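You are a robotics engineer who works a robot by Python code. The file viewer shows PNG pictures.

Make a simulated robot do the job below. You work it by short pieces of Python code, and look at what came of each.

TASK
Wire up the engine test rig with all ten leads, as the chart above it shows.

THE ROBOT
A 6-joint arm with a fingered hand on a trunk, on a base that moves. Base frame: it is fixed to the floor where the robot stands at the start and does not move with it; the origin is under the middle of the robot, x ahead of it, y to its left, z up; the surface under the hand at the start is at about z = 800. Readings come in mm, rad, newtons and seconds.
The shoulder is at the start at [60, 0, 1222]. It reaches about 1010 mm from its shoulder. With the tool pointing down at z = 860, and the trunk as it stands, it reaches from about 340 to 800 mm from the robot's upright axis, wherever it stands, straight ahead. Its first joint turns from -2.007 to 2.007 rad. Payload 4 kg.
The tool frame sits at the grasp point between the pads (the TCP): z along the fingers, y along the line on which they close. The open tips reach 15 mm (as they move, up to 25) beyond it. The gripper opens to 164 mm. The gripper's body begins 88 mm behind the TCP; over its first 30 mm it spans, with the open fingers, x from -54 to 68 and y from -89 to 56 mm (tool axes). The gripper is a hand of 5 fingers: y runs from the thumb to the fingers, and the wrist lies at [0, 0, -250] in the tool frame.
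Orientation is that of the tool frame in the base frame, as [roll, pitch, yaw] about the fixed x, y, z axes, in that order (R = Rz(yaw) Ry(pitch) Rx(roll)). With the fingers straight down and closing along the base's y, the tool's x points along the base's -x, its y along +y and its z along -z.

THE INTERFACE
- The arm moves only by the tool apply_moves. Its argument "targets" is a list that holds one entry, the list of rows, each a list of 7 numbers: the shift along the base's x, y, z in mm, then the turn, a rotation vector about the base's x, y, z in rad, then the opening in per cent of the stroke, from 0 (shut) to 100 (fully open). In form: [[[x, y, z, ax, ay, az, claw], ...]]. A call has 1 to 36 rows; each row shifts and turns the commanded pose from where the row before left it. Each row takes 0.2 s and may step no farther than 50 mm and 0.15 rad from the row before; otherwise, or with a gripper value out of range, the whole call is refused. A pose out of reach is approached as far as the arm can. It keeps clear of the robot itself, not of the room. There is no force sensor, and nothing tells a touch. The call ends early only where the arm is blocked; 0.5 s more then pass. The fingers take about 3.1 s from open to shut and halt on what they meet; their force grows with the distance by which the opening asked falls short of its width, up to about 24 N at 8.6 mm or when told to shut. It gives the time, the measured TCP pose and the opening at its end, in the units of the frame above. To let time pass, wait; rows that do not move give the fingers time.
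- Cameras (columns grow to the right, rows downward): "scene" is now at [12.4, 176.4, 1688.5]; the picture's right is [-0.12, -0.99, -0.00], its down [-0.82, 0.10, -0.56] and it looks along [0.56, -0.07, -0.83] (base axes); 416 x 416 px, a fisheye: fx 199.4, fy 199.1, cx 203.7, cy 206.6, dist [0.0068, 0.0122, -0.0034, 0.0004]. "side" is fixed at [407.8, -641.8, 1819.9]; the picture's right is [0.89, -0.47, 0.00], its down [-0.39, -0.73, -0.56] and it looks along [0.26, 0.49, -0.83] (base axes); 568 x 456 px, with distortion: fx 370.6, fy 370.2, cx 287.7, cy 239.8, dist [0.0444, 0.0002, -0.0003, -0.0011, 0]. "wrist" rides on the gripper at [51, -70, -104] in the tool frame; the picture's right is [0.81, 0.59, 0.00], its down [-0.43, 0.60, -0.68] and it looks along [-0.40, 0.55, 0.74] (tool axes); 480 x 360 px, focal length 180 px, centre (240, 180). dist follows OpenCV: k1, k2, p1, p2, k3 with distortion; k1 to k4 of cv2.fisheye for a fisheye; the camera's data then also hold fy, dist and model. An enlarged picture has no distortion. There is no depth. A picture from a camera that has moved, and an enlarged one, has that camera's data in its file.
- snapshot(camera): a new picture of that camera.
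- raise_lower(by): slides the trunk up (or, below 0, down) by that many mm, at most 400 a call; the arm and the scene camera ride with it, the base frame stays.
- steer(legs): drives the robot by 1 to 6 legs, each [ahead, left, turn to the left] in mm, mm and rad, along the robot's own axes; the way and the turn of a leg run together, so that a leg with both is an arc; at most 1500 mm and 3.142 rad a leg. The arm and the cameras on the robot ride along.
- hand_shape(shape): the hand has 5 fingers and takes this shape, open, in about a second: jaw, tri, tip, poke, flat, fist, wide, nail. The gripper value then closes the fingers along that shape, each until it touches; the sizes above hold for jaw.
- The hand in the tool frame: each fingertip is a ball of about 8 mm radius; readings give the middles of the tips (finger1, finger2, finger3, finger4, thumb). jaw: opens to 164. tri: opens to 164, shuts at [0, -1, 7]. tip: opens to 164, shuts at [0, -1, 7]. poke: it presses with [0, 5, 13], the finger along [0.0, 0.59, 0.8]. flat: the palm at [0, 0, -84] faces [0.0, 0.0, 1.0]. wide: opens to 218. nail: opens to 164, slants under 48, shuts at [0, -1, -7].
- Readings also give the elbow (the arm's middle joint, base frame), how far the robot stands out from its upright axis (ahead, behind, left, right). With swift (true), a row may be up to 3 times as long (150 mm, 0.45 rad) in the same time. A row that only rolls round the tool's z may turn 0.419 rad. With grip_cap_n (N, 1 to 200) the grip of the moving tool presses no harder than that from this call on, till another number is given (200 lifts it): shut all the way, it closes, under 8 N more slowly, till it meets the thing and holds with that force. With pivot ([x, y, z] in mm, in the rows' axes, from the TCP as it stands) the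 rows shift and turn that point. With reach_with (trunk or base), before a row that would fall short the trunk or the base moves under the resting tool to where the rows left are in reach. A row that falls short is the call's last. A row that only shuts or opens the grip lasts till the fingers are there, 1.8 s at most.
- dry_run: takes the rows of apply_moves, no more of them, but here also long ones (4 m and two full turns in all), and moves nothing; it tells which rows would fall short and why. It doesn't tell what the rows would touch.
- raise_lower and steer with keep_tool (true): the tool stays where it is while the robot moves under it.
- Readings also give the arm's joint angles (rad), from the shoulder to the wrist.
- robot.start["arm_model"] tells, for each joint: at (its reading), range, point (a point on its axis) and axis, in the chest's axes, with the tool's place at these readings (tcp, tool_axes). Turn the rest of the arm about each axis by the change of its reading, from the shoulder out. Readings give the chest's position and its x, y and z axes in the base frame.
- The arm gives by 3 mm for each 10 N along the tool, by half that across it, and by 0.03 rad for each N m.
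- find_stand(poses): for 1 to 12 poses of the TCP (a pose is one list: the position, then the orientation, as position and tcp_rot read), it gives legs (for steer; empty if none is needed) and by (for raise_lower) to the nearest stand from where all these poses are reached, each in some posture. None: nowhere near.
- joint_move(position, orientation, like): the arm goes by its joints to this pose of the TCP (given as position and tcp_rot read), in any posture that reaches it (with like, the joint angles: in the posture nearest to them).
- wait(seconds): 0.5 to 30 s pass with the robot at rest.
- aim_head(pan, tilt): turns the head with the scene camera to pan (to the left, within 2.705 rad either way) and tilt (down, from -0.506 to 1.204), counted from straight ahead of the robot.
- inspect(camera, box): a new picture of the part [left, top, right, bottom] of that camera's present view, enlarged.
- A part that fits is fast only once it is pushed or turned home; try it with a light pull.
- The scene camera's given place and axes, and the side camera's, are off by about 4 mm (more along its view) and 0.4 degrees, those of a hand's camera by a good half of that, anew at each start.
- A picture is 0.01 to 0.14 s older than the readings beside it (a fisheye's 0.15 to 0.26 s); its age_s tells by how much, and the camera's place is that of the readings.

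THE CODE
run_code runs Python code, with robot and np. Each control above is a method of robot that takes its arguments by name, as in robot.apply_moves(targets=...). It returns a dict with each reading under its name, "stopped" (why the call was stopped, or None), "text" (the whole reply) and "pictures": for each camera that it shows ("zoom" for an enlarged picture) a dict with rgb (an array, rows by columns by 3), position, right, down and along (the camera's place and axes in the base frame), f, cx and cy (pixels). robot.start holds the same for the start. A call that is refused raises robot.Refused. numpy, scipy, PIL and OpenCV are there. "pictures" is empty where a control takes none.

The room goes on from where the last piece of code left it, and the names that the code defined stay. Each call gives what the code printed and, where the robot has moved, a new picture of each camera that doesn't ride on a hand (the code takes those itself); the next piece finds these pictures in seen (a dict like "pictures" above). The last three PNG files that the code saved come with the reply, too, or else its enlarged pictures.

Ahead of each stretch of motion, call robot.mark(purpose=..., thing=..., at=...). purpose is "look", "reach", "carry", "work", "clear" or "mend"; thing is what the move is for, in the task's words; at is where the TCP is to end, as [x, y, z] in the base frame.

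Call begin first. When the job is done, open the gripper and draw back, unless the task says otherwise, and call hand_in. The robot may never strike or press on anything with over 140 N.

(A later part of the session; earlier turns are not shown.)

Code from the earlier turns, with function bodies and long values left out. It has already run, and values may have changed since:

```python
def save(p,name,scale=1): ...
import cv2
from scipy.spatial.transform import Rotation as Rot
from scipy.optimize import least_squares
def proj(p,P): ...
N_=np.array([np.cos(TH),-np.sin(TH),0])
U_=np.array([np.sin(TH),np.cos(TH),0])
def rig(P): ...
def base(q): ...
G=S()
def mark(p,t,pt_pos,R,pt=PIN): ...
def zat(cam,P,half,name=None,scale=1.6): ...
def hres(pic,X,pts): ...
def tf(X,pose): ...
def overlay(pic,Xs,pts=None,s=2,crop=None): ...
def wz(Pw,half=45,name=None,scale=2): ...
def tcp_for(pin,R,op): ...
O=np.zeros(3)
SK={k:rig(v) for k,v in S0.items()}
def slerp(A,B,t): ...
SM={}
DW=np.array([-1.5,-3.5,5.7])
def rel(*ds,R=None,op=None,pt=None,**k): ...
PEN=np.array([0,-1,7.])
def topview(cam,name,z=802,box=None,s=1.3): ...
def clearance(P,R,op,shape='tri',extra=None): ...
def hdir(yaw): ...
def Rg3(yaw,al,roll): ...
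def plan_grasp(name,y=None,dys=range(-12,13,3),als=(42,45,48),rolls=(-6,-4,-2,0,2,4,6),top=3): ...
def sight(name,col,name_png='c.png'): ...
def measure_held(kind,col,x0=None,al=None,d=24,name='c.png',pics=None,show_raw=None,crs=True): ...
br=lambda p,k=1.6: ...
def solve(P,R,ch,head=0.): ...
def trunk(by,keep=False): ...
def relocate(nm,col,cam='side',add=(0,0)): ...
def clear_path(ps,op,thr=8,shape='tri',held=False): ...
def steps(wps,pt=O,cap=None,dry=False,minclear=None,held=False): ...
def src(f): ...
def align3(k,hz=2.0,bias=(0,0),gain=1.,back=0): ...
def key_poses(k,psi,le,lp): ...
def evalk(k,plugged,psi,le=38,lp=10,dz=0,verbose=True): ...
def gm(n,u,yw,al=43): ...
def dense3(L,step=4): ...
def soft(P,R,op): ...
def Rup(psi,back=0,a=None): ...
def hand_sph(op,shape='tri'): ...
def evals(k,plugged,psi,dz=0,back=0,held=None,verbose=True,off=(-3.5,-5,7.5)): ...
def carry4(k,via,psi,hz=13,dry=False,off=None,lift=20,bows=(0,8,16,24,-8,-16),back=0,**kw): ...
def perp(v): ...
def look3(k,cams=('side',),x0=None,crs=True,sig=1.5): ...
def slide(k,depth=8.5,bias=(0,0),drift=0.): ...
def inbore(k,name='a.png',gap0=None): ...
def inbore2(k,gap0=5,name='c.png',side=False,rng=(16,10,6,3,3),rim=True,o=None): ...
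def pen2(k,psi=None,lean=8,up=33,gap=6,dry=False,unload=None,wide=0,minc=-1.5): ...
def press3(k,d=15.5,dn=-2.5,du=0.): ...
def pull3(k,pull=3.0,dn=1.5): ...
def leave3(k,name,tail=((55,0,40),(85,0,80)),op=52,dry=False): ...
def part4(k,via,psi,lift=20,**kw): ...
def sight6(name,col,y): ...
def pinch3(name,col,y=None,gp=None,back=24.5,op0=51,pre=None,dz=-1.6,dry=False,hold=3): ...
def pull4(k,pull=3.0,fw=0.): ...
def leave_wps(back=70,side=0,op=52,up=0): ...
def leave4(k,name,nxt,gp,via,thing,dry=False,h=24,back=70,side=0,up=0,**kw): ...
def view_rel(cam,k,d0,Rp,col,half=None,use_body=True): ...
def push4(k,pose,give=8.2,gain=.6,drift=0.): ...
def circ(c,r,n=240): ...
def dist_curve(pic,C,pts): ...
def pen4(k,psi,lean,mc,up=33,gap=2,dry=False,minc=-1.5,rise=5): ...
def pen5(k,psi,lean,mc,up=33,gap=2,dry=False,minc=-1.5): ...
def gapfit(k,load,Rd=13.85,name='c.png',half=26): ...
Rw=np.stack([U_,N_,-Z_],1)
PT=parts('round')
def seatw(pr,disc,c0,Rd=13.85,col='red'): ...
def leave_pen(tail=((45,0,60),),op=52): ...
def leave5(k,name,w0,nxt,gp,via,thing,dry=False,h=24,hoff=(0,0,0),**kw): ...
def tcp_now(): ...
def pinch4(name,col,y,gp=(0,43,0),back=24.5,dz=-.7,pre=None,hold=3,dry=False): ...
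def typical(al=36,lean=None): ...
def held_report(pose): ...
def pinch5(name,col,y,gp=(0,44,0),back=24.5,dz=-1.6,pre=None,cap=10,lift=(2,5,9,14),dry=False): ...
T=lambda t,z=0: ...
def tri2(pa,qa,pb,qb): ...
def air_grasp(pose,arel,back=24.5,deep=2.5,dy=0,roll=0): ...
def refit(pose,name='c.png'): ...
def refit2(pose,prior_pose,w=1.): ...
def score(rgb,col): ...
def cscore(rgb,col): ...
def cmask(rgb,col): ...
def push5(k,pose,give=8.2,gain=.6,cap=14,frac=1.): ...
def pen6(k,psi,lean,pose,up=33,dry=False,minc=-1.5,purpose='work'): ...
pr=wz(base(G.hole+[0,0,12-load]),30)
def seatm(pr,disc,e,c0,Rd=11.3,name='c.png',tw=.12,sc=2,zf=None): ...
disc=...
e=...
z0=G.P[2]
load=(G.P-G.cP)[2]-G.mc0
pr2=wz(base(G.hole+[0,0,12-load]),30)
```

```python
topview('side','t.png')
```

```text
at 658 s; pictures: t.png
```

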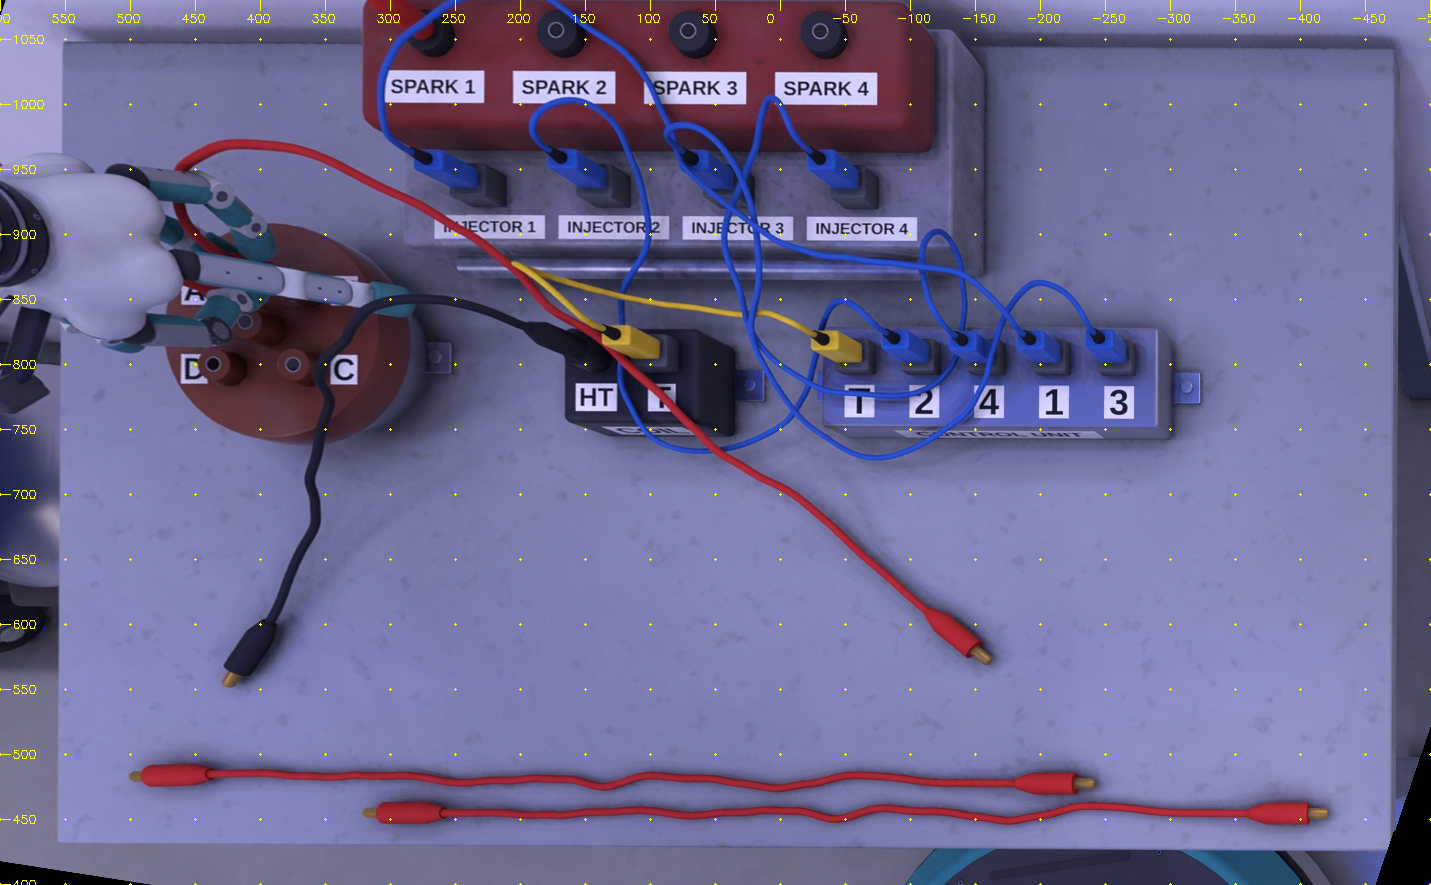

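```python
G.lying['r2R']=(580,-152,np.radians(-128),'round'); y=relocate('r2R','red',add=(2.6,1)); G.lying['kL']=(565,415,np.radians(148),'round')
gp=plan_grasp('r2R',als=(43,),dys=(0,),rolls=(0,))
via=[((735,255,1030),.1),((655,90,1005),.5),((605,-70,925),.9)]
ps=leave5('B','r2L',leave_pen(tail=((42,0,68),)),'r2R',(0,44,0),via,G.thing,dry=True)
if not G.problem:
    leave5('B','r2L',leave_pen(tail=((42,0,68),)),'r2R',(0,44,0),via,G.thing)
    y=sight('r2R','red'); y6,pitch=sight6('r2R','red',y)
```

```text
plug [ 579.07 -153.15  809.1 ] yaw deg -129.6 res 0.06 n 84
   6.0 (0, 43, 0, {})
  near: {'f3-plugB': (1.9, 0), 'f2-plugB': (2.5, 0), 'f3-bootB': (4.5, 0), 'f2-bootB': (5.2, 0)}
  rows 21 q end [ 0.07  0.83  1.91 -0.61  1.11 -0.32] min|J6| 0.75 max step 0.1
  bow 0 margin [0.22 0.75 0.1 ] soft [(0, {'f4-blk': -3, 'th-blk': -7}), (1, {'f4-blk': -4, 'th-blk': -7}), (2, {'f4-blk': -5, 'th-blk': -9}), (3, {'f4-blk': -7, 'th-blk': -10}), (4, {'f4-blk': 1, 'th-blk': -1})]
  not run
  near: {'f3-plugB': (1.9, 0), 'f2-plugB': (2.5, 0), 'f3-bootB': (4.5, 0), 'f2-bootB': (5.2, 0)}
  rows 21 q end [ 0.07  0.83  1.91 -0.61  1.11 -0.32] min|J6| 0.75 max step 0.1
  bow 0 margin [0.22 0.75 0.1 ] soft [(0, {'f4-blk': -3, 'th-blk': -7}), (1, {'f4-blk': -4, 'th-blk': -7}), (2, {'f4-blk': -5, 'th-blk': -9}), (3, {'f4-blk': -7, 'th-blk': -10}), (4, {'f4-blk': 1, 'th-blk': -1})]
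t 663.0 stopped None | tcp rig [ 588.53 -146.08  857.9 ] meas-cmd [ 0.04 -2.18  1.54] rot [1.4 9.2 2.9] w 51.9 q [ 0.07  0.83  1.91 -0.61  1.11 -0.33]
   tips [[114.1, -36.6, -10.9], [20.9, 27.8, 6.0], [-20.4, 26.3, 6.6], [-111.4, -34.8, -8.6], [-0.3, -33.8, 6.9]]
  plug [ 582.09 -140.94  807.65] yaw deg -131.4 res 0.08 n 124
  face [ 581.96 -140.87  808.04] yaw -131.7 pitch 0.7 axis height at the pinch 807.7 (np.float64(0.14), 198)
at 663 s; pictures: scene, side, a.png, c.png
```

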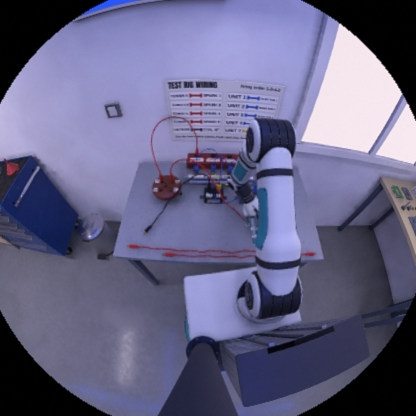

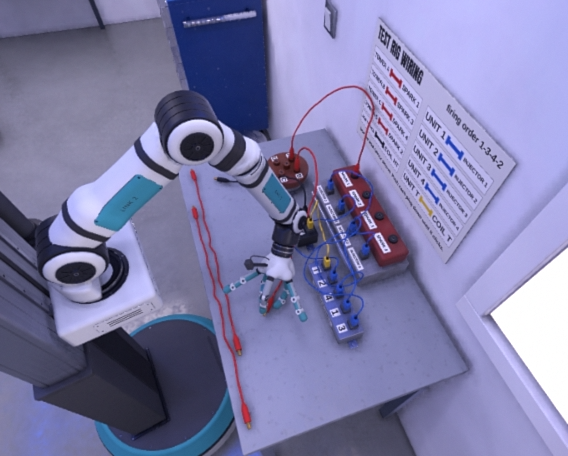

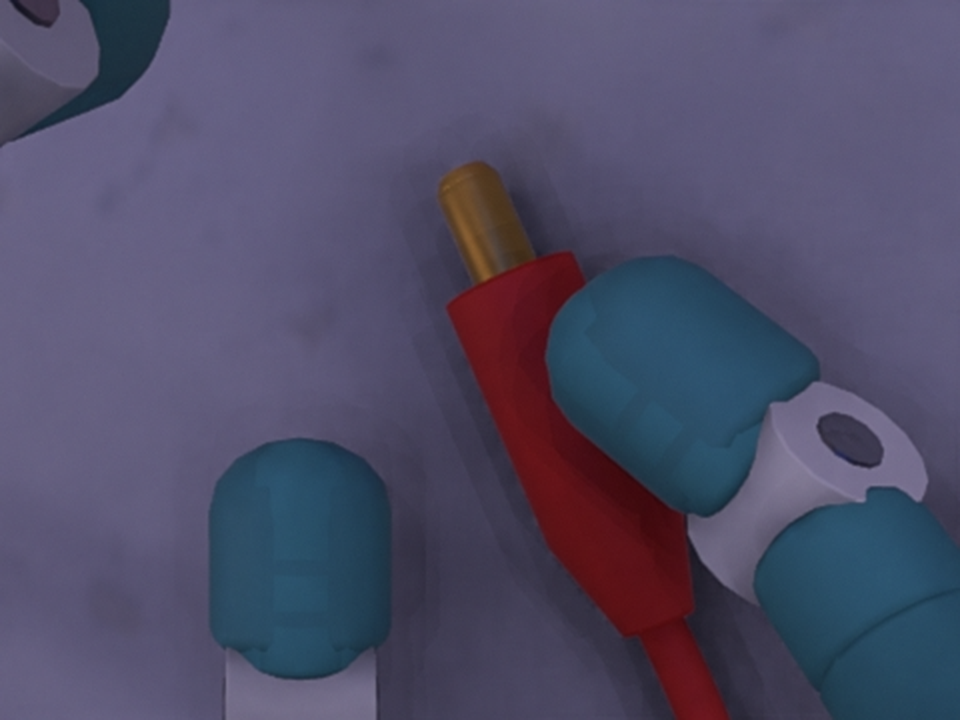

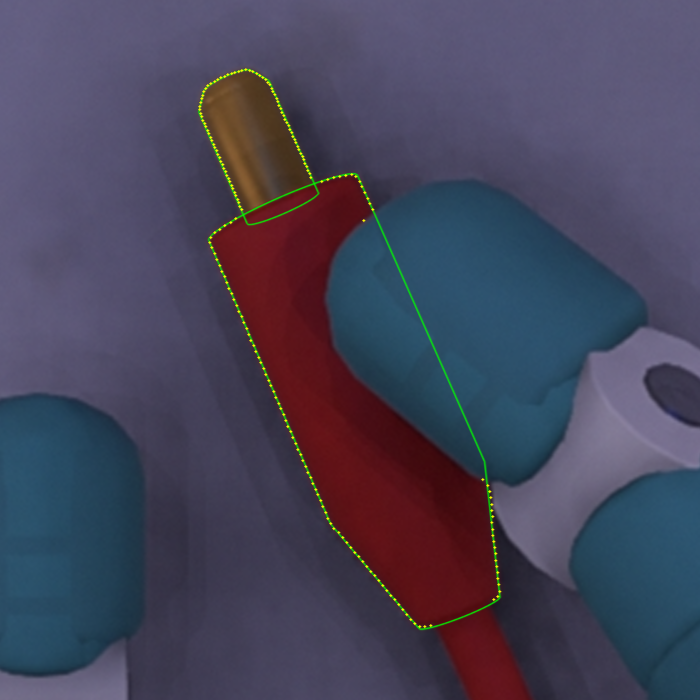

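```python
def synth(al,back=26,deep=1.5,mid=(0,11.5,5.5)):
    Rt=Rot.from_rotvec([np.radians(al),0,0]).as_matrix(); return (np.array(mid)+back*Rt[:,2]-deep*Rt[:,1],Rt)
def evalg(k,psi,held,gaps=(18,4),plugged=()):
    keep=dict(G.plugged); G.plugged={**keep,**{j:'x' for j in plugged}}; G.plugged.pop(k,None); c={}; mm=9; R=Rup(psi,0,held[1][:,2]); sf={}; pm=G.penmode; G.penmode=False
    for gap in gaps:
        P=base(SK[k]+[0,0,gap])-R@held[0]
        for kk,d in clearance(P,R,17).items(): c[kk]=min(c.get(kk,99),d)
        m,q=solve(P,R,G.chest); mm=min(mm,m); sf.update(soft(P,R,17))
    G.plugged=keep; G.penmode=pm; cs=sorted(c.items(),key=lambda a:a[1])
    print(k,'psi',psi,['%s-%s %.0f'%(*a,b) for a,b in cs[:4] if b<7],'margin %.2f'%mm,q[4:7].round(2),sf)
for al in (38,43,47):
    print('alpha',al)
    for psi in (-20,-12,0,12,20): evalg('S3',psi,synth(al))
print(DW,SK['S3']-SM['S3'])
```

```text
alpha 38
S3 psi -20 ['f1-S2 -2'] margin 1.00 [-0.89  0.4   1.27] {'f1-b4': 1}
S3 psi -12 ['f1-S2 -2'] margin 1.10 [-0.81  0.29  1.06] {}
S3 psi 0 ['th-bootI3 3'] margin 1.07 [-0.28  0.16  0.34] {}
S3 psi 12 ['f4-S4 -1'] margin 1.08 [ 0.61  0.21 -0.75] {}
S3 psi 20 ['f4-S4 -1'] margin 1.10 [ 0.83  0.3  -1.1 ] {}
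alpha 43
S3 psi -20 ['f1-S2 -4', 'f1-cover 6', 'f4-cover 7'] margin 1.04 [-1.24  0.37  1.62] {'f1-b4': 0}
S3 psi -12 ['f1-S2 -4', 'f1-cover 6', 'f4-cover 6', 'th-bootI3 6'] margin 1.04 [-1.32  0.24  1.58] {}
S3 psi 0 ['th-bootI3 -2', 'f1-cover 6', 'f4-cover 6'] margin 1.00 [-1.29  0.05  1.34] {}
S3 psi 12 ['f4-S4 -4', 'f1-cover 6', 'f4-cover 6', 'th-bootI3 7'] margin 1.01 [ 1.37  0.14 -1.51] {}
S3 psi 20 ['f4-S4 -4', 'f4-cover 6', 'f1-cover 6'] margin 1.04 [ 1.31  0.26 -1.58] {}
alpha 47
S3 psi -20 ['f1-S2 -7', 'f1-cover 4', 'f4-cover 4'] margin 1.03 [-1.53  0.38  1.91] {'f1-b4': 6, 'th-b4': 4}
S3 psi -12 ['f1-S2 -7', 'f1-cover 4', 'f4-cover 4', 'th-bootI3 6'] margin 0.99 [-1.76  0.26  2.01] {'th-b4': 6}
S3 psi 0 ['th-bootI3 -3', 'f1-cover 4', 'f4-cover 4', 'th-plugI3 6'] margin 0.96 [ 0.53 -0.11 -0.47] {}
S3 psi 12 ['f4-S4 -7', 'f1-cover 4', 'f4-cover 4', 'th-bootI3 6'] margin 0.76 [ 2.09  0.17 -2.24] {}
S3 psi 20 ['f4-S4 -7', 'f4-cover 4', 'f1-cover 4'] margin 1.00 [ 1.72  0.28 -1.99] {}
[-1.5 -3.5  5.7] [-1.5 -3.5  5.7]
at 663 s; pictures: none, as the robot has not moved
```

```python
def pinch6(name,col,y,al=41,back=25.5,dz=-2.0,cap=8,dy=0,first=None,lift=(3,8,13),zc=None):
    a0=hdir(y[3]); R=Rg3(y[3]+np.radians(dy),al,0); G.target=name; pin=base([y[0],y[1],(np.clip(y[2],806.5,812) if zc is None else zc)+dz])-back*a0; W=lambda z,t,o:(tcp_for(pin+[0,0,z],R,t),R,o)
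    wp=[W(12,51,51),W(3,51,51),W(1.2,44,44),W(.3,37.5,37),W(0,33,31),W(0,32,26),W(0,32,26)]+[W(z,32,26) for z in lift]
    if Rot.from_matrix(R@G.cR.T).magnitude()>.14: Rh=slerp(G.cR,R,.5); wp=[(tcp_for(pin+[0,0,20],Rh,51),Rh,51)]+wp
    ps=steps(wp,pt=O,dry=True); clear_path(ps[:5],[max(w[2],32) for w in wp[:5]],thr=3)
    mark('reach',G.thing,W(0,32,26)[0],R,O); steps(wp,pt=O,cap=cap); G.kind,G.col='round',col; G.lying.pop(name,None)
    pose=measure_held('round',col,al=al,d=back,show_raw='a.png'); held_report(pose); return pose
def firm(col,cap=8,n=6):
    p=G.cP; R=G.cR; steps([(p+[0,0,z],R,o) for z,o in [(1,17),(2,8),(3,3)]+[(3.5+.3*i,3) for i in range(n-2)]],pt=O,cap=cap)
    pose=measure_held('round',col,x0=G.hx,show_raw='a.png'); held_report(pose); return pose
yy=y6.copy(); yy[2]=807.9; pose=pinch6('r2R','red',yy)
ok=rig(pose[0])[2]>813 and G.fitres[1]>150; print(ok)
if ok: pose=firm('red')
```

```text
near: {'f3-table': (-3.3, 4), 'f2-table': (-3.3, 4)}
t 665.9 stopped None | tcp rig [ 592.32 -129.5   839.2 ] meas-cmd [-1.65 -2.1   1.05] rot [-1.5  9.4  1.1] w 26.1 q [ 0.04  0.92  1.82 -0.58  1.18 -0.29]
   tips [[114.1, -36.6, -10.9], [13.9, 17.7, 7.1], [-13.5, 18.0, 6.8], [-110.2, -36.1, -9.0], [-0.5, -21.3, 6.4]]
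  held: face [-0.12 -0.43 26.28] alpha,lean,roll [43.69 -1.28  0.36] | pinch behind face 26.6 off axis [-0.27 -0.13  0.  ] (np.float64(0.15), 240)
  face [ 580.54 -142.54  821.38] tips in plug [array([ 13.4,  -0.2, -26.7]), array([-14. ,  -0. , -26.5]), array([ -0.6, -28.8,   0.1])]
True
t 667.8 stopped None | tcp rig [ 594.25 -130.21  845.2 ] meas-cmd [ 0.28 -2.81  2.65] rot [-1.5  9.4  1.1] w 25.4 q [ 0.04  0.91  1.82 -0.57  1.19 -0.29]
   tips [[90.9, -30.0, 4.5], [14.0, 12.3, 5.2], [-13.7, 12.3, 5.1], [-93.2, -29.8, 3.4], [1.1, -11.7, 1.8]]
  held: face [-0.72 -8.11 22.26] alpha,lean,roll [49.33 -1.91 -0.11] | pinch behind face 26.6 off axis [-0.02  0.32 -0.  ] (np.float64(0.1), 237)
  face [ 579.73 -144.42  834.22] tips in plug [array([ 13.8,   0.4, -27.1]), array([-13.9,   0.3, -26.2]), array([  1.5, -17.9, -10.7])]
at 668 s; pictures: scene, side, a.png, c.png
```

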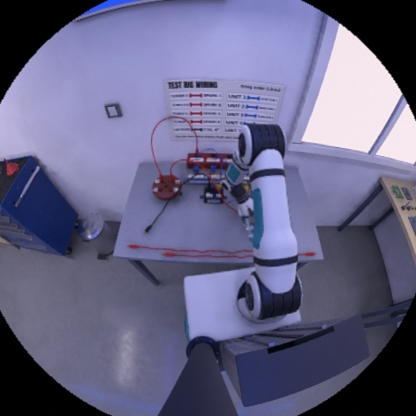

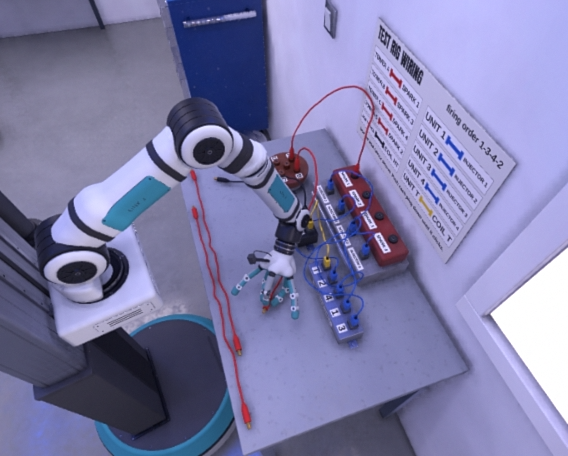

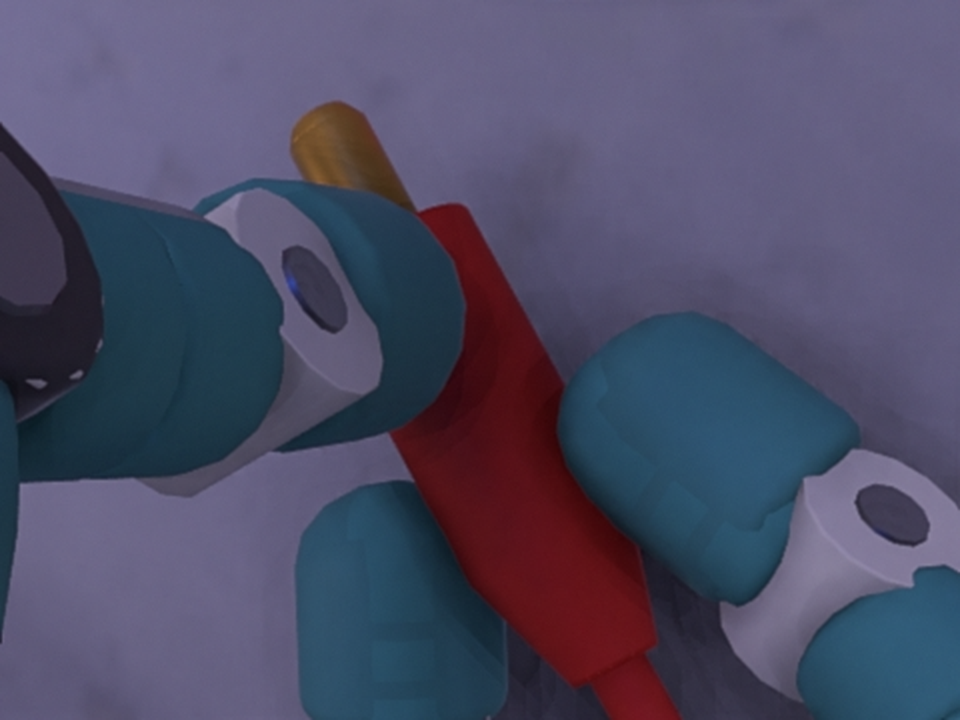

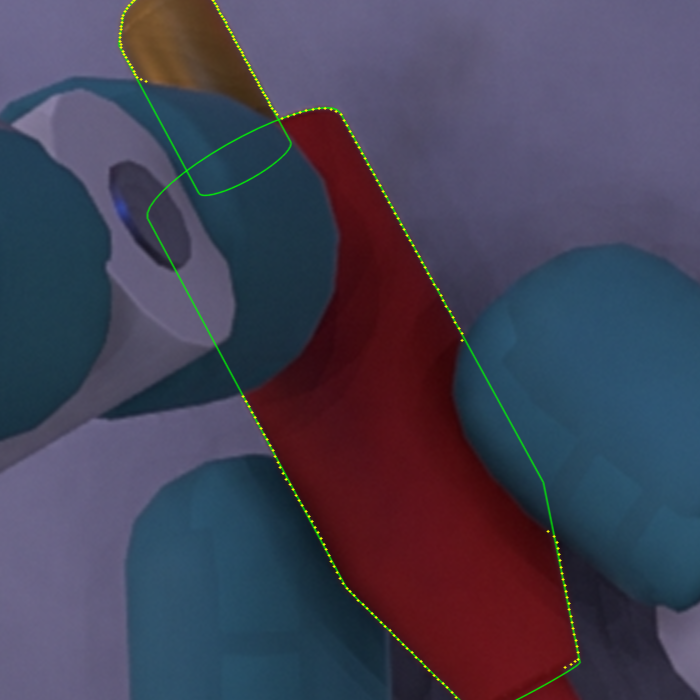

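```python
def recap(col,cap,n=5,dz=.4):
    p=G.cP; R=G.cR; steps([(p+[0,0,dz*(i+1)],R,3) for i in range(n)],pt=O,cap=cap); pose=measure_held('round',col,x0=G.hx,show_raw='a.png'); held_report(pose); return pose
pose=recap('red',12)
```

```text
t 671.0 stopped None | tcp rig [ 593.6 -129.3  844.5] meas-cmd [-0.37 -1.9  -0.05] rot [-1.5  9.4  1.1] w 24.2 q [ 0.04  0.91  1.82 -0.57  1.19 -0.29]
   tips [[88.7, -28.3, 4.9], [14.0, 9.7, 3.4], [-14.8, 9.3, 3.6], [-89.1, -29.0, 4.3], [-0.5, -8.0, 0.4]]
  held: face [  0.3  -10.86  21.03] alpha,lean,roll [50.77 -0.74 -0.25] | pinch behind face 26.8 off axis [-1.04 -0.7  -0.  ] (np.float64(0.13), 253)
  face [ 578.41 -144.4   839.12] tips in plug [array([ 13.4,  -0.6, -27.3]), array([-15.4,  -0.8, -26.4]), array([ -0.9, -14.2, -15.3])]
at 671 s; pictures: scene, side, a.png, c.png
```

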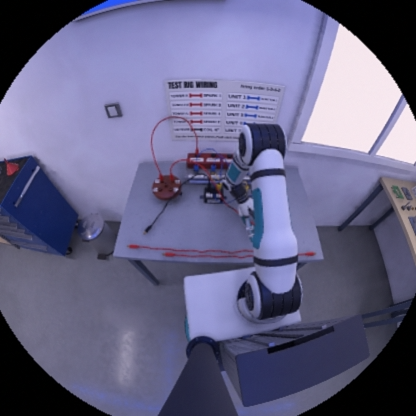

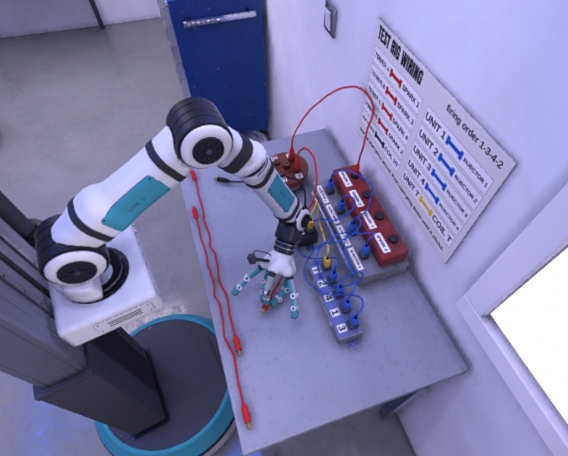

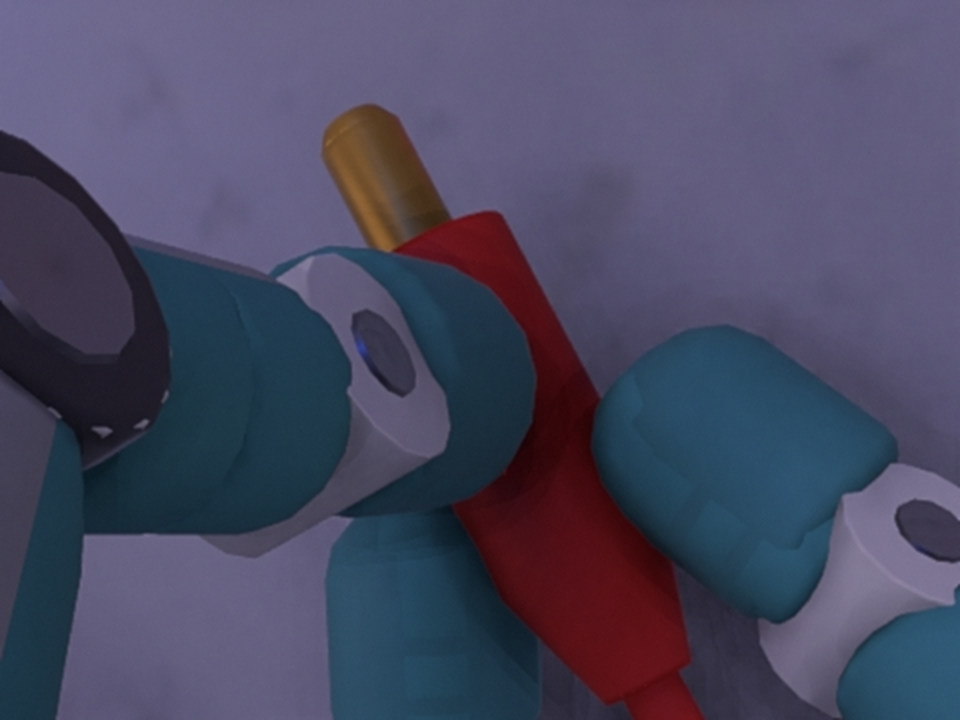

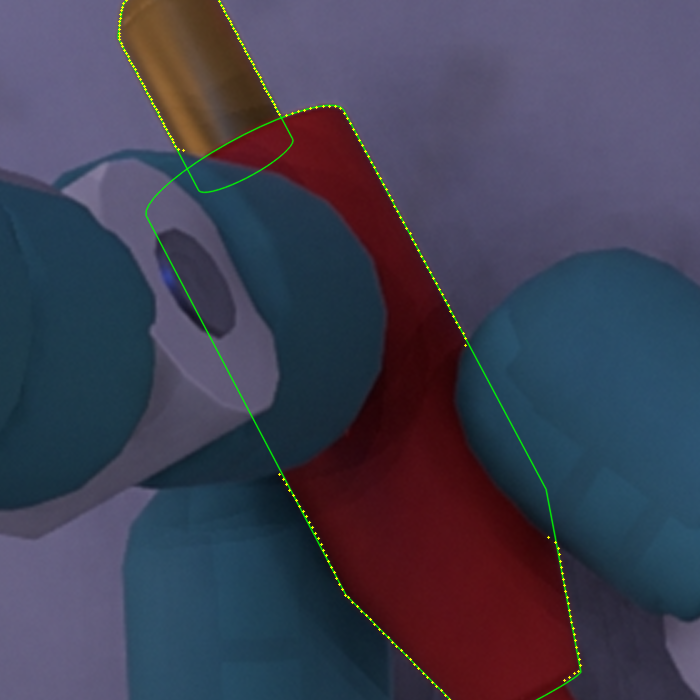

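```python
pose=recap('red',18,n=6,dz=0.)
```

```text
t 672.7 stopped None | tcp rig [ 593.6 -129.3  844.5] meas-cmd [-0.37 -1.9  -0.05] rot [-1.5  9.4  1.1] w 22.4 q [ 0.04  0.91  1.82 -0.57  1.19 -0.29]
   tips [[88.7, -28.3, 4.9], [12.5, 7.4, 4.0], [-14.0, 8.2, 3.6], [-89.1, -29.0, 4.3], [0.2, -5.8, -0.5]]
  held: face [  0.01 -10.6   22.37] alpha,lean,roll [45.82 -0.84  0.16] | pinch behind face 26.1 off axis [-1.14 -0.49 -0.  ] (np.float64(0.12), 240)
  face [ 578.06 -145.22  838.05] tips in plug [array([ 12.1,  -0.7, -25.9]), array([-14.4,  -0.3, -26.4]), array([ -0.1, -13.1, -19.4])]
at 673 s; pictures: scene, side, a.png, c.png
```

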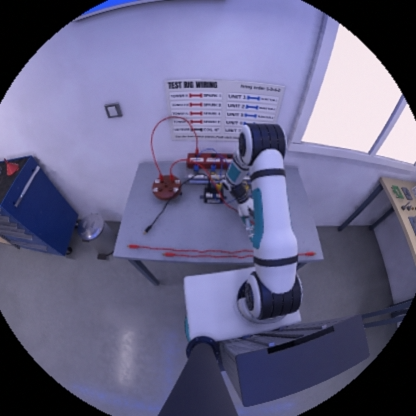

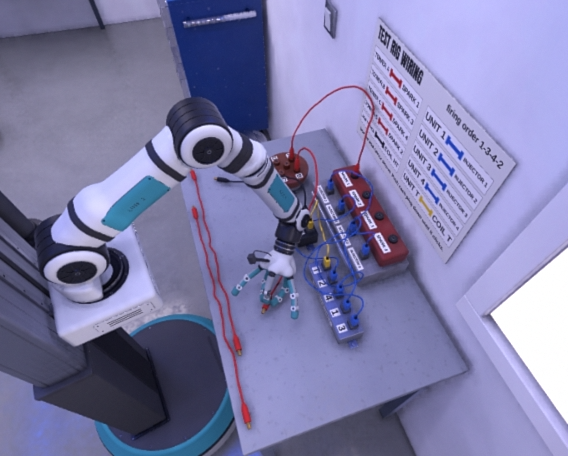

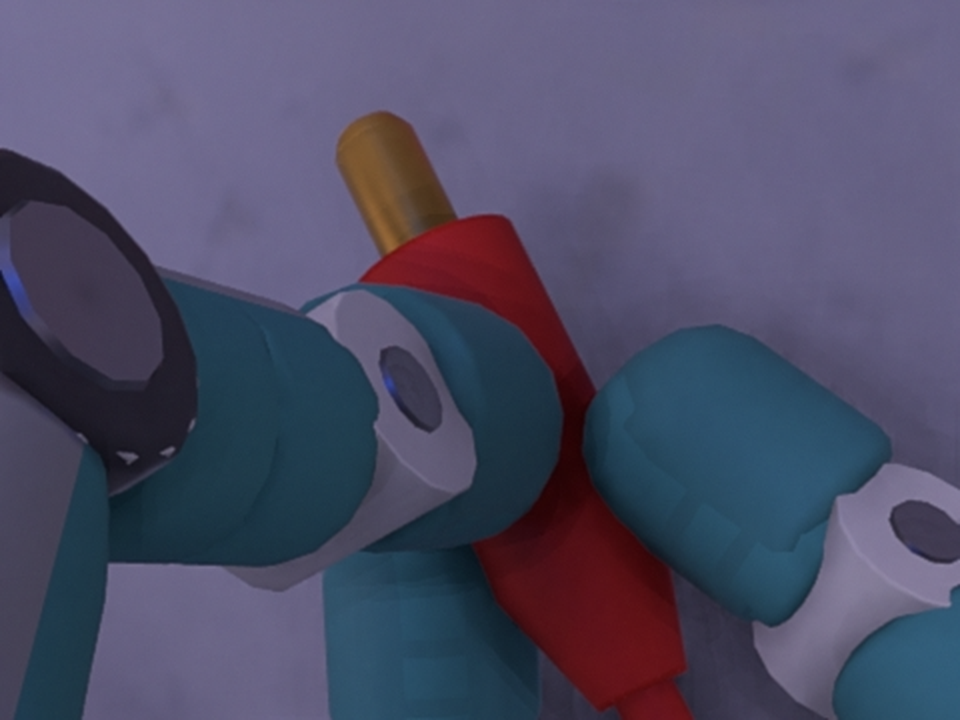

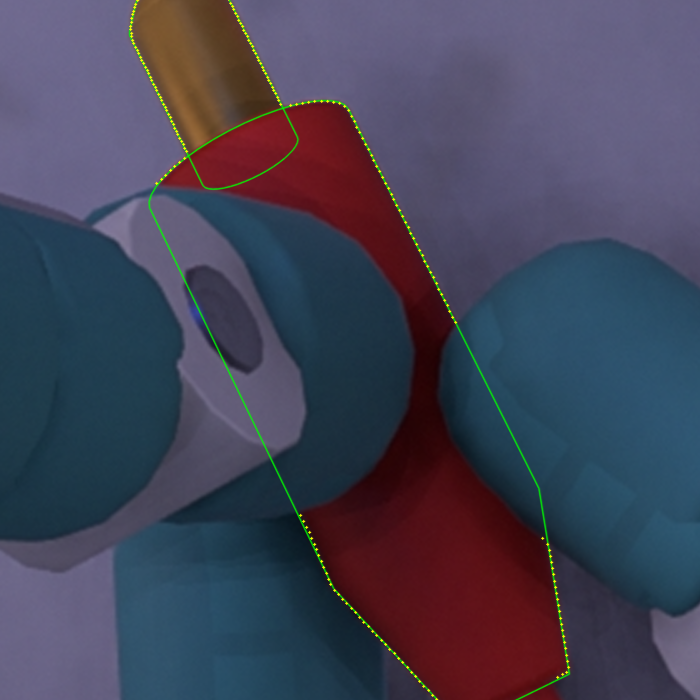

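```python
ch=G.chest.copy()
for dz in (-100,-150,-200):
    G.chest=ch+[0,0,dz]; print('dz',dz)
    for psi in (-8,-4,0,4,8): evalg('S3',psi,G.held,gaps=(18,6))
G.chest=ch
p3=zat('side',base([900,60,930]),45); save(br(p3,1.3),'s.png',2)
```

```text
dz -100
S3 psi -8 ['f1-S2 -1', 'th-bootI3 4', 'f4-cover 7'] margin 0.95 [-0.93  0.22  1.11] {}
S3 psi -4 ['th-bootI3 1', 'f1-S2 2', 'f4-cover 7'] margin 0.94 [-0.75  0.16  0.87] {}
S3 psi 0 ['th-bootI3 0', 'f4-cover 7'] margin 0.94 [-0.36  0.12  0.42] {}
S3 psi 4 ['th-bootI3 1', 'f4-S4 2', 'f4-cover 7'] margin 0.94 [ 0.22  0.11 -0.22] {}
S3 psi 8 ['f4-S4 -3', 'th-bootI3 4', 'f4-cover 7'] margin 0.94 [ 0.67  0.15 -0.73] {}
dz -150
S3 psi -8 ['f1-S2 -1', 'th-bootI3 4', 'f4-cover 7'] margin 0.88 [-0.66  0.28  0.83] {}
S3 psi -4 ['th-bootI3 1', 'f1-S2 2', 'f4-cover 7'] margin 0.87 [-0.47  0.24  0.59] {}
S3 psi 0 ['th-bootI3 0', 'f4-cover 7'] margin 0.87 [-0.2   0.21  0.26] {}
S3 psi 4 ['th-bootI3 1', 'f4-S4 2', 'f4-cover 7'] margin 0.87 [ 0.12  0.21 -0.12] {}
S3 psi 8 ['f4-S4 -3', 'th-bootI3 4', 'f4-cover 7'] margin 0.87 [ 0.41  0.23 -0.47] {}
dz -200
S3 psi -8 ['f1-S2 -1', 'th-bootI3 4', 'f4-cover 7'] margin 0.82 [-0.5   0.37  0.66] {}
S3 psi -4 ['th-bootI3 1', 'f1-S2 2', 'f4-cover 7'] margin 0.82 [-0.34  0.33  0.45] {}
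S3 psi 0 ['th-bootI3 0', 'f4-cover 7'] margin 0.81 [-0.14  0.31  0.19] {}
S3 psi 4 ['th-bootI3 1', 'f4-S4 2', 'f4-cover 7'] margin 0.81 [ 0.08  0.31 -0.08] {}
S3 psi 8 ['f4-S4 -3', 'th-bootI3 4', 'f4-cover 7'] margin 0.81 [ 0.29  0.32 -0.34] {}
at 673 s; pictures: s.png
```

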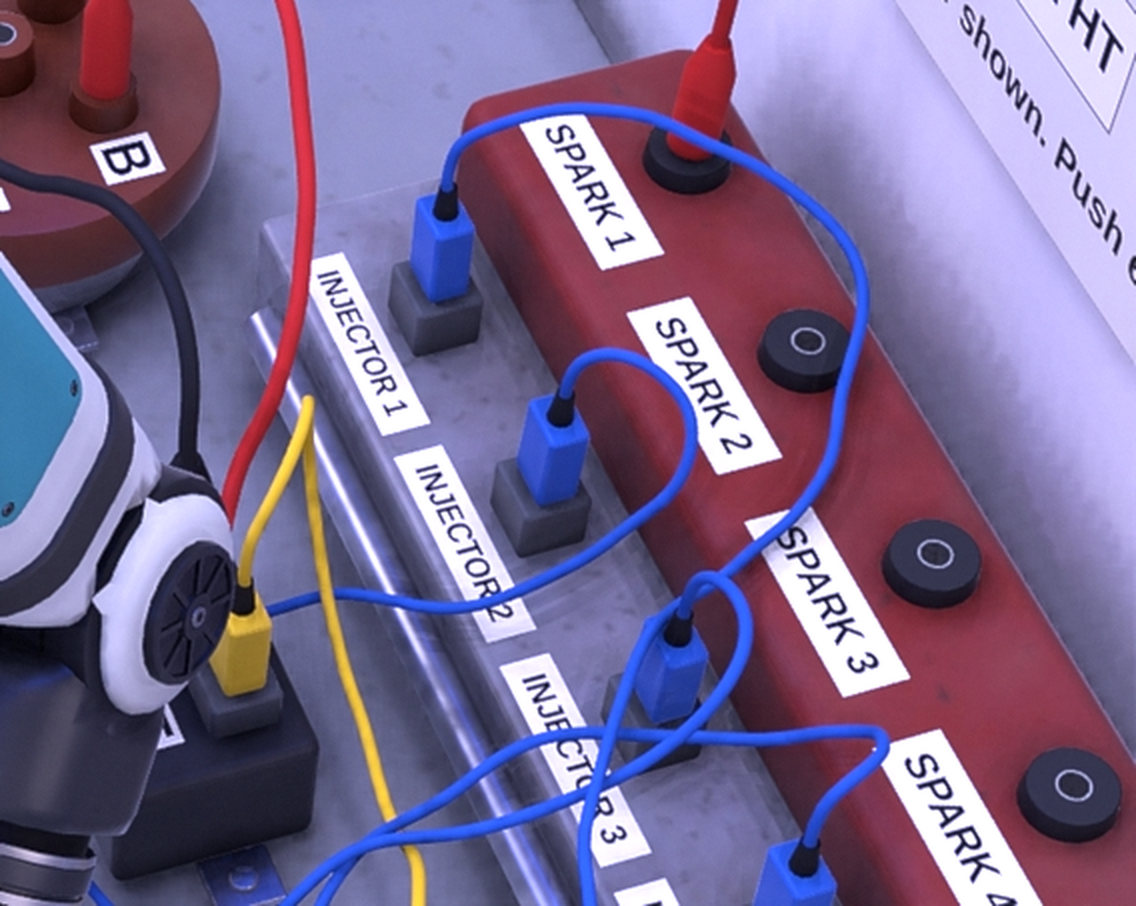

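```python
h0=G.hx.copy()
part4('S3',[((600,-125,915),.15),((655,-70,1020),.45),((735,-25,1085),.7)],-5,lift=(0,0,14),wmax=.09)
pose=measure_held('round','red',x0=G.hx); held_report(pose)
p3=zat('side',base([800,80,980]),70); save(br(p3,1.3),'s.png',2)
```

```text
rows 16 q end [ 0.03  0.09  2.01 -0.21  0.73  0.06] min|J6| 0.73 max step 0.09
t 676.4 stopped None | tcp rig [ 744.24  -19.18 1123.2 ] meas-cmd [ 0.5  -2.    1.04] rot [0.3 5.  2.3] w 23.9 q [ 0.04  0.09  2.   -0.2   0.73  0.04]
   tips [[88.7, -28.3, 4.9], [13.3, 8.2, 2.8], [-12.6, 7.8, 2.9], [-89.1, -29.0, 4.3], [0.2, -5.8, -0.5]]
  held: face [ -0.33 -10.54  22.65] alpha,lean,roll [47.08 -1.01 -0.11] | pinch behind face 27.1 off axis [ 0.21 -1.88  0.  ] (np.float64(0.46), 213)
  face [ 741.47  -21.91 1097.73] tips in plug [array([ 13.2,  -1.8, -27.5]), array([-12.7,  -2. , -26.7]), array([  0.2, -13.7, -19.2])]
at 678 s; pictures: scene, side, c.png, s.png
```

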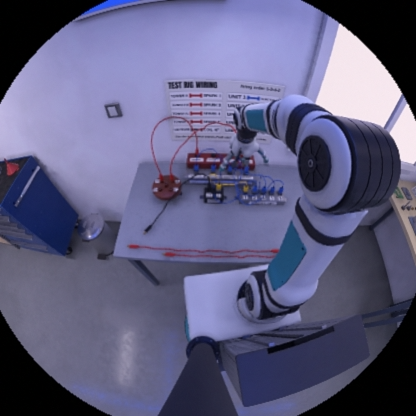

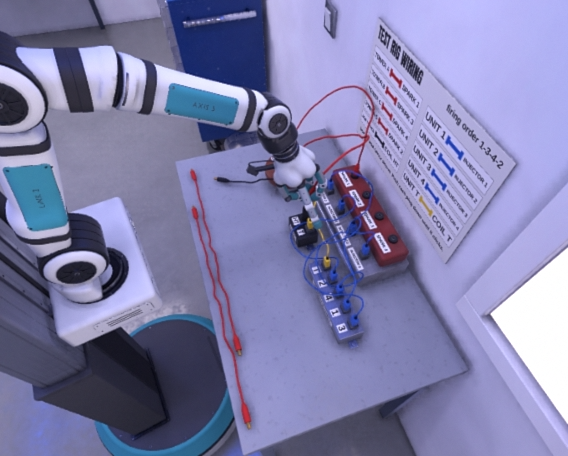

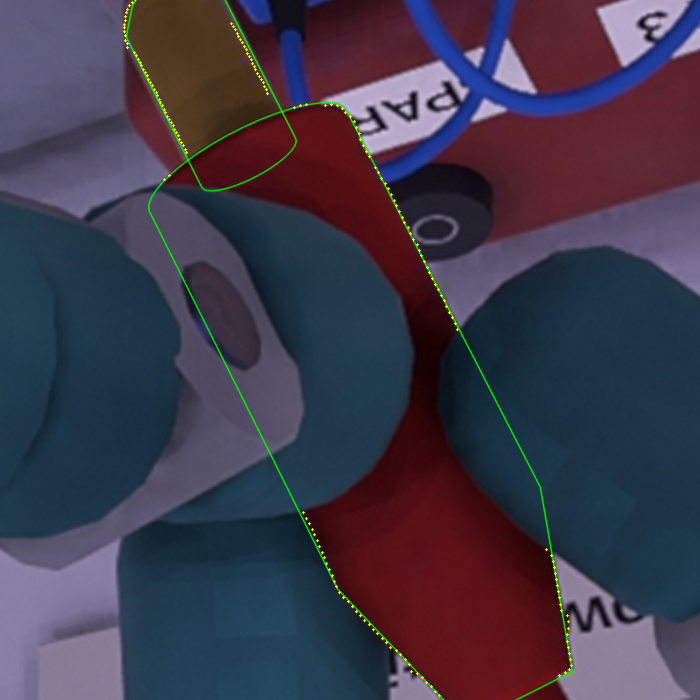

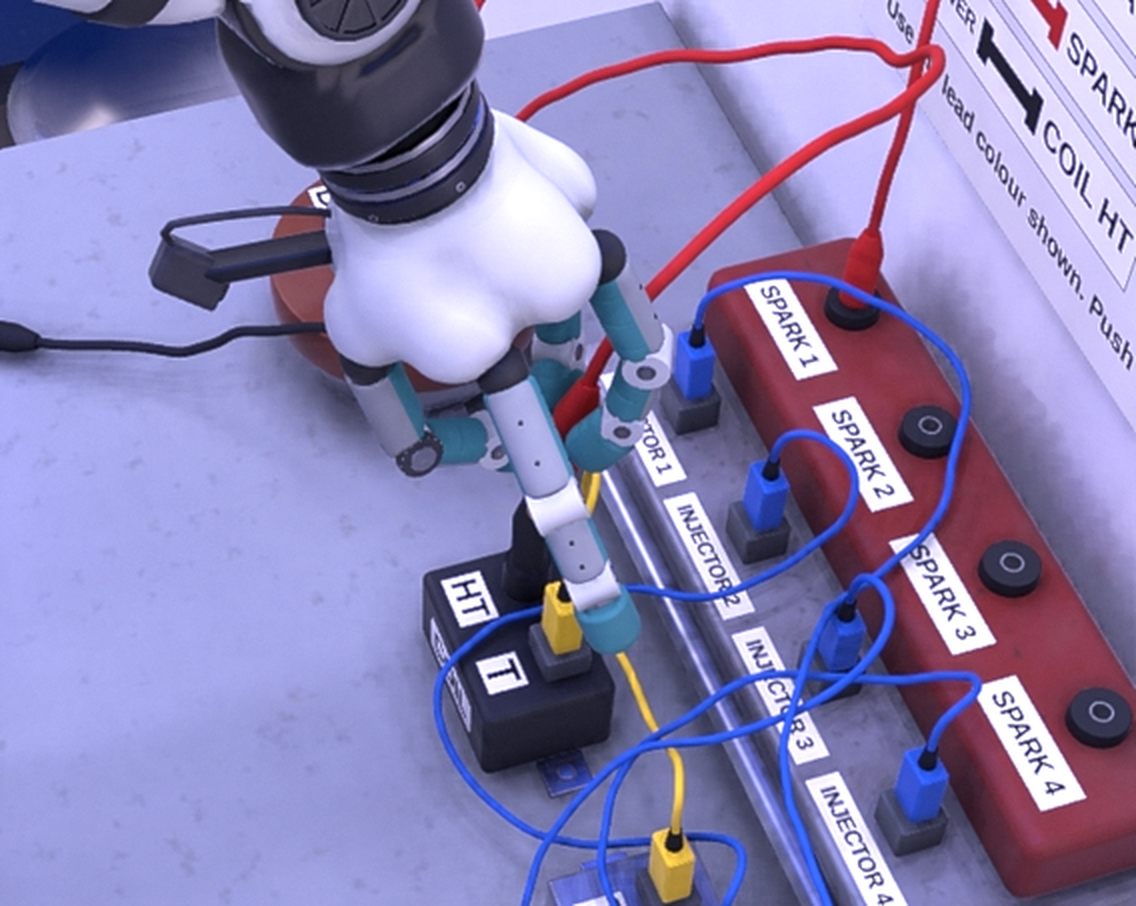

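```python
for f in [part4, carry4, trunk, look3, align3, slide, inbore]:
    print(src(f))
print({k:v for k,v in G.__dict__.items() if not isinstance(v,(dict,list)) and (not hasattr(v,'shape') or np.size(v)<10)})
```

```text
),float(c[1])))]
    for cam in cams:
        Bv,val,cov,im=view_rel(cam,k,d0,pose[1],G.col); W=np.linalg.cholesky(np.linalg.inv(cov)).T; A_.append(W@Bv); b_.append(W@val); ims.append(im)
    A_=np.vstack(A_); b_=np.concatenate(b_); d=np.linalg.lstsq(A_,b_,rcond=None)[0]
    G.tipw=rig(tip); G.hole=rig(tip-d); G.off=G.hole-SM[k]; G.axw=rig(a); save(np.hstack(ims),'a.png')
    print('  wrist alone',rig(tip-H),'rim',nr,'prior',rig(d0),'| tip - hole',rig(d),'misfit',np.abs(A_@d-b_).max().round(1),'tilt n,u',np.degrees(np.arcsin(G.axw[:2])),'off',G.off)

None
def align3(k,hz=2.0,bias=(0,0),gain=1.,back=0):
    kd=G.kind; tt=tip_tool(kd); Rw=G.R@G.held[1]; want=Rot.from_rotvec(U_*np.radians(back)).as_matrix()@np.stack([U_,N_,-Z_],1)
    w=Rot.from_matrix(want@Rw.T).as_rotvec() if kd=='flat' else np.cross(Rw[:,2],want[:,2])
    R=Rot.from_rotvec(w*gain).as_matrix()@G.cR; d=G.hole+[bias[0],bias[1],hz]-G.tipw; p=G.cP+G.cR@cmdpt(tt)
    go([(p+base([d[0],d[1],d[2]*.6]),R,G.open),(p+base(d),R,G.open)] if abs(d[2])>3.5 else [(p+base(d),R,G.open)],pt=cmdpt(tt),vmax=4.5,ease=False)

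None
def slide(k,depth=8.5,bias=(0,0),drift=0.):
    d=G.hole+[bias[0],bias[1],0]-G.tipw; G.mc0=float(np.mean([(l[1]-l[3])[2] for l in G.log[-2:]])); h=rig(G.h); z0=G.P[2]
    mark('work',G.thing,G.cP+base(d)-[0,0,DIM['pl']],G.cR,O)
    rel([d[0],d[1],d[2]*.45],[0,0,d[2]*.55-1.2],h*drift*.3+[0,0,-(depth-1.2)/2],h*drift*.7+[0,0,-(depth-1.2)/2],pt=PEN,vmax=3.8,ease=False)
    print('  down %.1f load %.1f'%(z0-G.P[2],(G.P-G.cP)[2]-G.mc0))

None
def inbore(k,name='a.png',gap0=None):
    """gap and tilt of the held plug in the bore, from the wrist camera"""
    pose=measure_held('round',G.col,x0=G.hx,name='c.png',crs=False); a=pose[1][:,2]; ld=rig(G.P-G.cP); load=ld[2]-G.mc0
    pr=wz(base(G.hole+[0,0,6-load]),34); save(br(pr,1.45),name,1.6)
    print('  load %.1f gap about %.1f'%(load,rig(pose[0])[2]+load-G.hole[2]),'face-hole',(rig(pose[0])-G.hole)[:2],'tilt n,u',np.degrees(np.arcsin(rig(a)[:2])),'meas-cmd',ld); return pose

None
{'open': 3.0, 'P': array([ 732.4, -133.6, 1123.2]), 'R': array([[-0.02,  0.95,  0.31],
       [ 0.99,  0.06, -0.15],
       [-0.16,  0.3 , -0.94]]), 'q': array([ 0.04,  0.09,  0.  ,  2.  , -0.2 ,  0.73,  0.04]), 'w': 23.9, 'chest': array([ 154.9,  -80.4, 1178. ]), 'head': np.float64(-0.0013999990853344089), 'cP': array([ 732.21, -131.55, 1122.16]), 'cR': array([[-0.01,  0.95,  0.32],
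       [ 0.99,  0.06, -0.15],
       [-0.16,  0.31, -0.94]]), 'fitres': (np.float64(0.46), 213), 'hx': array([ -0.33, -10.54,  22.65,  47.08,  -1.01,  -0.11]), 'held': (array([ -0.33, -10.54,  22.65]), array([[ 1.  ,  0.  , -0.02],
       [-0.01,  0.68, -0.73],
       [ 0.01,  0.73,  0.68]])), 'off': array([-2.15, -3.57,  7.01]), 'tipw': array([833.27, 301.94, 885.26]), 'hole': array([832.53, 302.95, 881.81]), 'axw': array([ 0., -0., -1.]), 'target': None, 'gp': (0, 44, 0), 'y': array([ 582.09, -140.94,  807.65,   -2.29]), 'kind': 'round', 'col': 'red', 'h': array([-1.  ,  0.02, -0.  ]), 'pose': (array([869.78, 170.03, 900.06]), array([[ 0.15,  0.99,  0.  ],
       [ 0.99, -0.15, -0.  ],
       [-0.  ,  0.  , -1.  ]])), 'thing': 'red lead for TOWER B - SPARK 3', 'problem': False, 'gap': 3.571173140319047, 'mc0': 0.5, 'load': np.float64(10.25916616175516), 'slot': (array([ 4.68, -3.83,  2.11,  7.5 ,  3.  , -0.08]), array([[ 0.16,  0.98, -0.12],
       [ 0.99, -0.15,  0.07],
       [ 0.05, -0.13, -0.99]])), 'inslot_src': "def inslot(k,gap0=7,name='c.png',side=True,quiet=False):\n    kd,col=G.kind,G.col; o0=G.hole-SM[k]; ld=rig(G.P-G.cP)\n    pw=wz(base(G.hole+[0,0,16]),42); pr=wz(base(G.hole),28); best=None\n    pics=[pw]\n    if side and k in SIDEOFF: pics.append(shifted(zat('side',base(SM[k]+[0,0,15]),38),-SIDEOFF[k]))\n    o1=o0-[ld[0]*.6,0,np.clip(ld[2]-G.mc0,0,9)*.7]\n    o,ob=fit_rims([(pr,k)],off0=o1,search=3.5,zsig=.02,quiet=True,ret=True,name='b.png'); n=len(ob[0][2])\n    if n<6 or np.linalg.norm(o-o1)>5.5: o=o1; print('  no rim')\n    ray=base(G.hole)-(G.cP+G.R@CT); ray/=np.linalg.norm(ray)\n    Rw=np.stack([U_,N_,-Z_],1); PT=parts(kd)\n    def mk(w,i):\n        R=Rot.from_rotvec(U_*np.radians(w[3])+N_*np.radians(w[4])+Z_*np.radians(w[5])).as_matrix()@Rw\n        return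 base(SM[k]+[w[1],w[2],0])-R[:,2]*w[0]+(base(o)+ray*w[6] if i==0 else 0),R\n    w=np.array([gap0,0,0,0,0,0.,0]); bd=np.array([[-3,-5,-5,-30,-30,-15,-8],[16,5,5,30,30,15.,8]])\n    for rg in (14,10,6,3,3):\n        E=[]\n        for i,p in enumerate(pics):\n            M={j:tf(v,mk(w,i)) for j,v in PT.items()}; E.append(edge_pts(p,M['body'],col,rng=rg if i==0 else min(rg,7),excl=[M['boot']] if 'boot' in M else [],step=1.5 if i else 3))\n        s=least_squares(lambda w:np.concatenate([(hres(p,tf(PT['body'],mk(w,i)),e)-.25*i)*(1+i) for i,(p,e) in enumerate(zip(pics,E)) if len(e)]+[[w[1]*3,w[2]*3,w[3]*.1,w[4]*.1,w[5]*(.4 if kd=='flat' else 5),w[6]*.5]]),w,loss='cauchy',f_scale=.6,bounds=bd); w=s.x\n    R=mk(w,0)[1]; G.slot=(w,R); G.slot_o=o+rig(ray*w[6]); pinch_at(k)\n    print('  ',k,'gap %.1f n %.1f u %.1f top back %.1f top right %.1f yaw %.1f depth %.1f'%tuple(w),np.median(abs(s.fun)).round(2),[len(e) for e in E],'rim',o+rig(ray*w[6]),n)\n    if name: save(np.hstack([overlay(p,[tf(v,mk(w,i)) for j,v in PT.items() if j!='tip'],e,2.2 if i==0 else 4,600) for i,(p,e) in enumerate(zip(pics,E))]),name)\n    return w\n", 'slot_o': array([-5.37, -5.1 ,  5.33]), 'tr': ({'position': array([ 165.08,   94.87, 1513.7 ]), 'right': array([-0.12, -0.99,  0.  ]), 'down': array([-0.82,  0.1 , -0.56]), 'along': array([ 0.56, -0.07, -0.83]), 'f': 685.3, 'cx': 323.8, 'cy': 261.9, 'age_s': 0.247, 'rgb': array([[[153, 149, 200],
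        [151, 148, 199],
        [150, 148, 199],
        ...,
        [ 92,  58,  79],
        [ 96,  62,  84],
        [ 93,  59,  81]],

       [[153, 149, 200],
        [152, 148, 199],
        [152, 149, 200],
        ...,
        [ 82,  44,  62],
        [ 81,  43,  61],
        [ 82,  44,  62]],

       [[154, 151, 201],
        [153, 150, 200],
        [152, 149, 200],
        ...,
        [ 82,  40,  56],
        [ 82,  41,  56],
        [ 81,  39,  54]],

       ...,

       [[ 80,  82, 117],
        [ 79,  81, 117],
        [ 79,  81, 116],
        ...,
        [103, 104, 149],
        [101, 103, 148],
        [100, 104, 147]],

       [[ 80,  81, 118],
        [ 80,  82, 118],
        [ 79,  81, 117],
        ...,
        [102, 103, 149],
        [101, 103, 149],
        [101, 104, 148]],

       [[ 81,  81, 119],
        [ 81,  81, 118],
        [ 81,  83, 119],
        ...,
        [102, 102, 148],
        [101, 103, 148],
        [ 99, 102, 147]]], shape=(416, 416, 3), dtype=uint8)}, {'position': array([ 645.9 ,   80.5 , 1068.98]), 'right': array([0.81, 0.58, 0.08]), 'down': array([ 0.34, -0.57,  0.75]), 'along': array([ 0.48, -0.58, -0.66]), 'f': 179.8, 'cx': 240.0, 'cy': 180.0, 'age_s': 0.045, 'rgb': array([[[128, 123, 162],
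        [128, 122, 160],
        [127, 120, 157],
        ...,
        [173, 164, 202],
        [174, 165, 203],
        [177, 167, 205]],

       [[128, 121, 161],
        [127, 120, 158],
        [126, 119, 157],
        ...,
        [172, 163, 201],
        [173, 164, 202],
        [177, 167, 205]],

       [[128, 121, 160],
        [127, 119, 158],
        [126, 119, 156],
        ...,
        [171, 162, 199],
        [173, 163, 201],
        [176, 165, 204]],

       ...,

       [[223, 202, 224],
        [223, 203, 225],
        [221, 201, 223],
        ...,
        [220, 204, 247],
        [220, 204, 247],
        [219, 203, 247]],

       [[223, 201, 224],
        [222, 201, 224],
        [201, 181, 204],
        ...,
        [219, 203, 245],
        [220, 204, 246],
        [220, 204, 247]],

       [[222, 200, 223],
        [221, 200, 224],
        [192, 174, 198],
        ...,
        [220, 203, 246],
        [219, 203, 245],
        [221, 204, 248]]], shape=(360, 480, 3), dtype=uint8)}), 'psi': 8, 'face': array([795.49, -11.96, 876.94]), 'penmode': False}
at 678 s; pictures: none, as the robot has not moved
```

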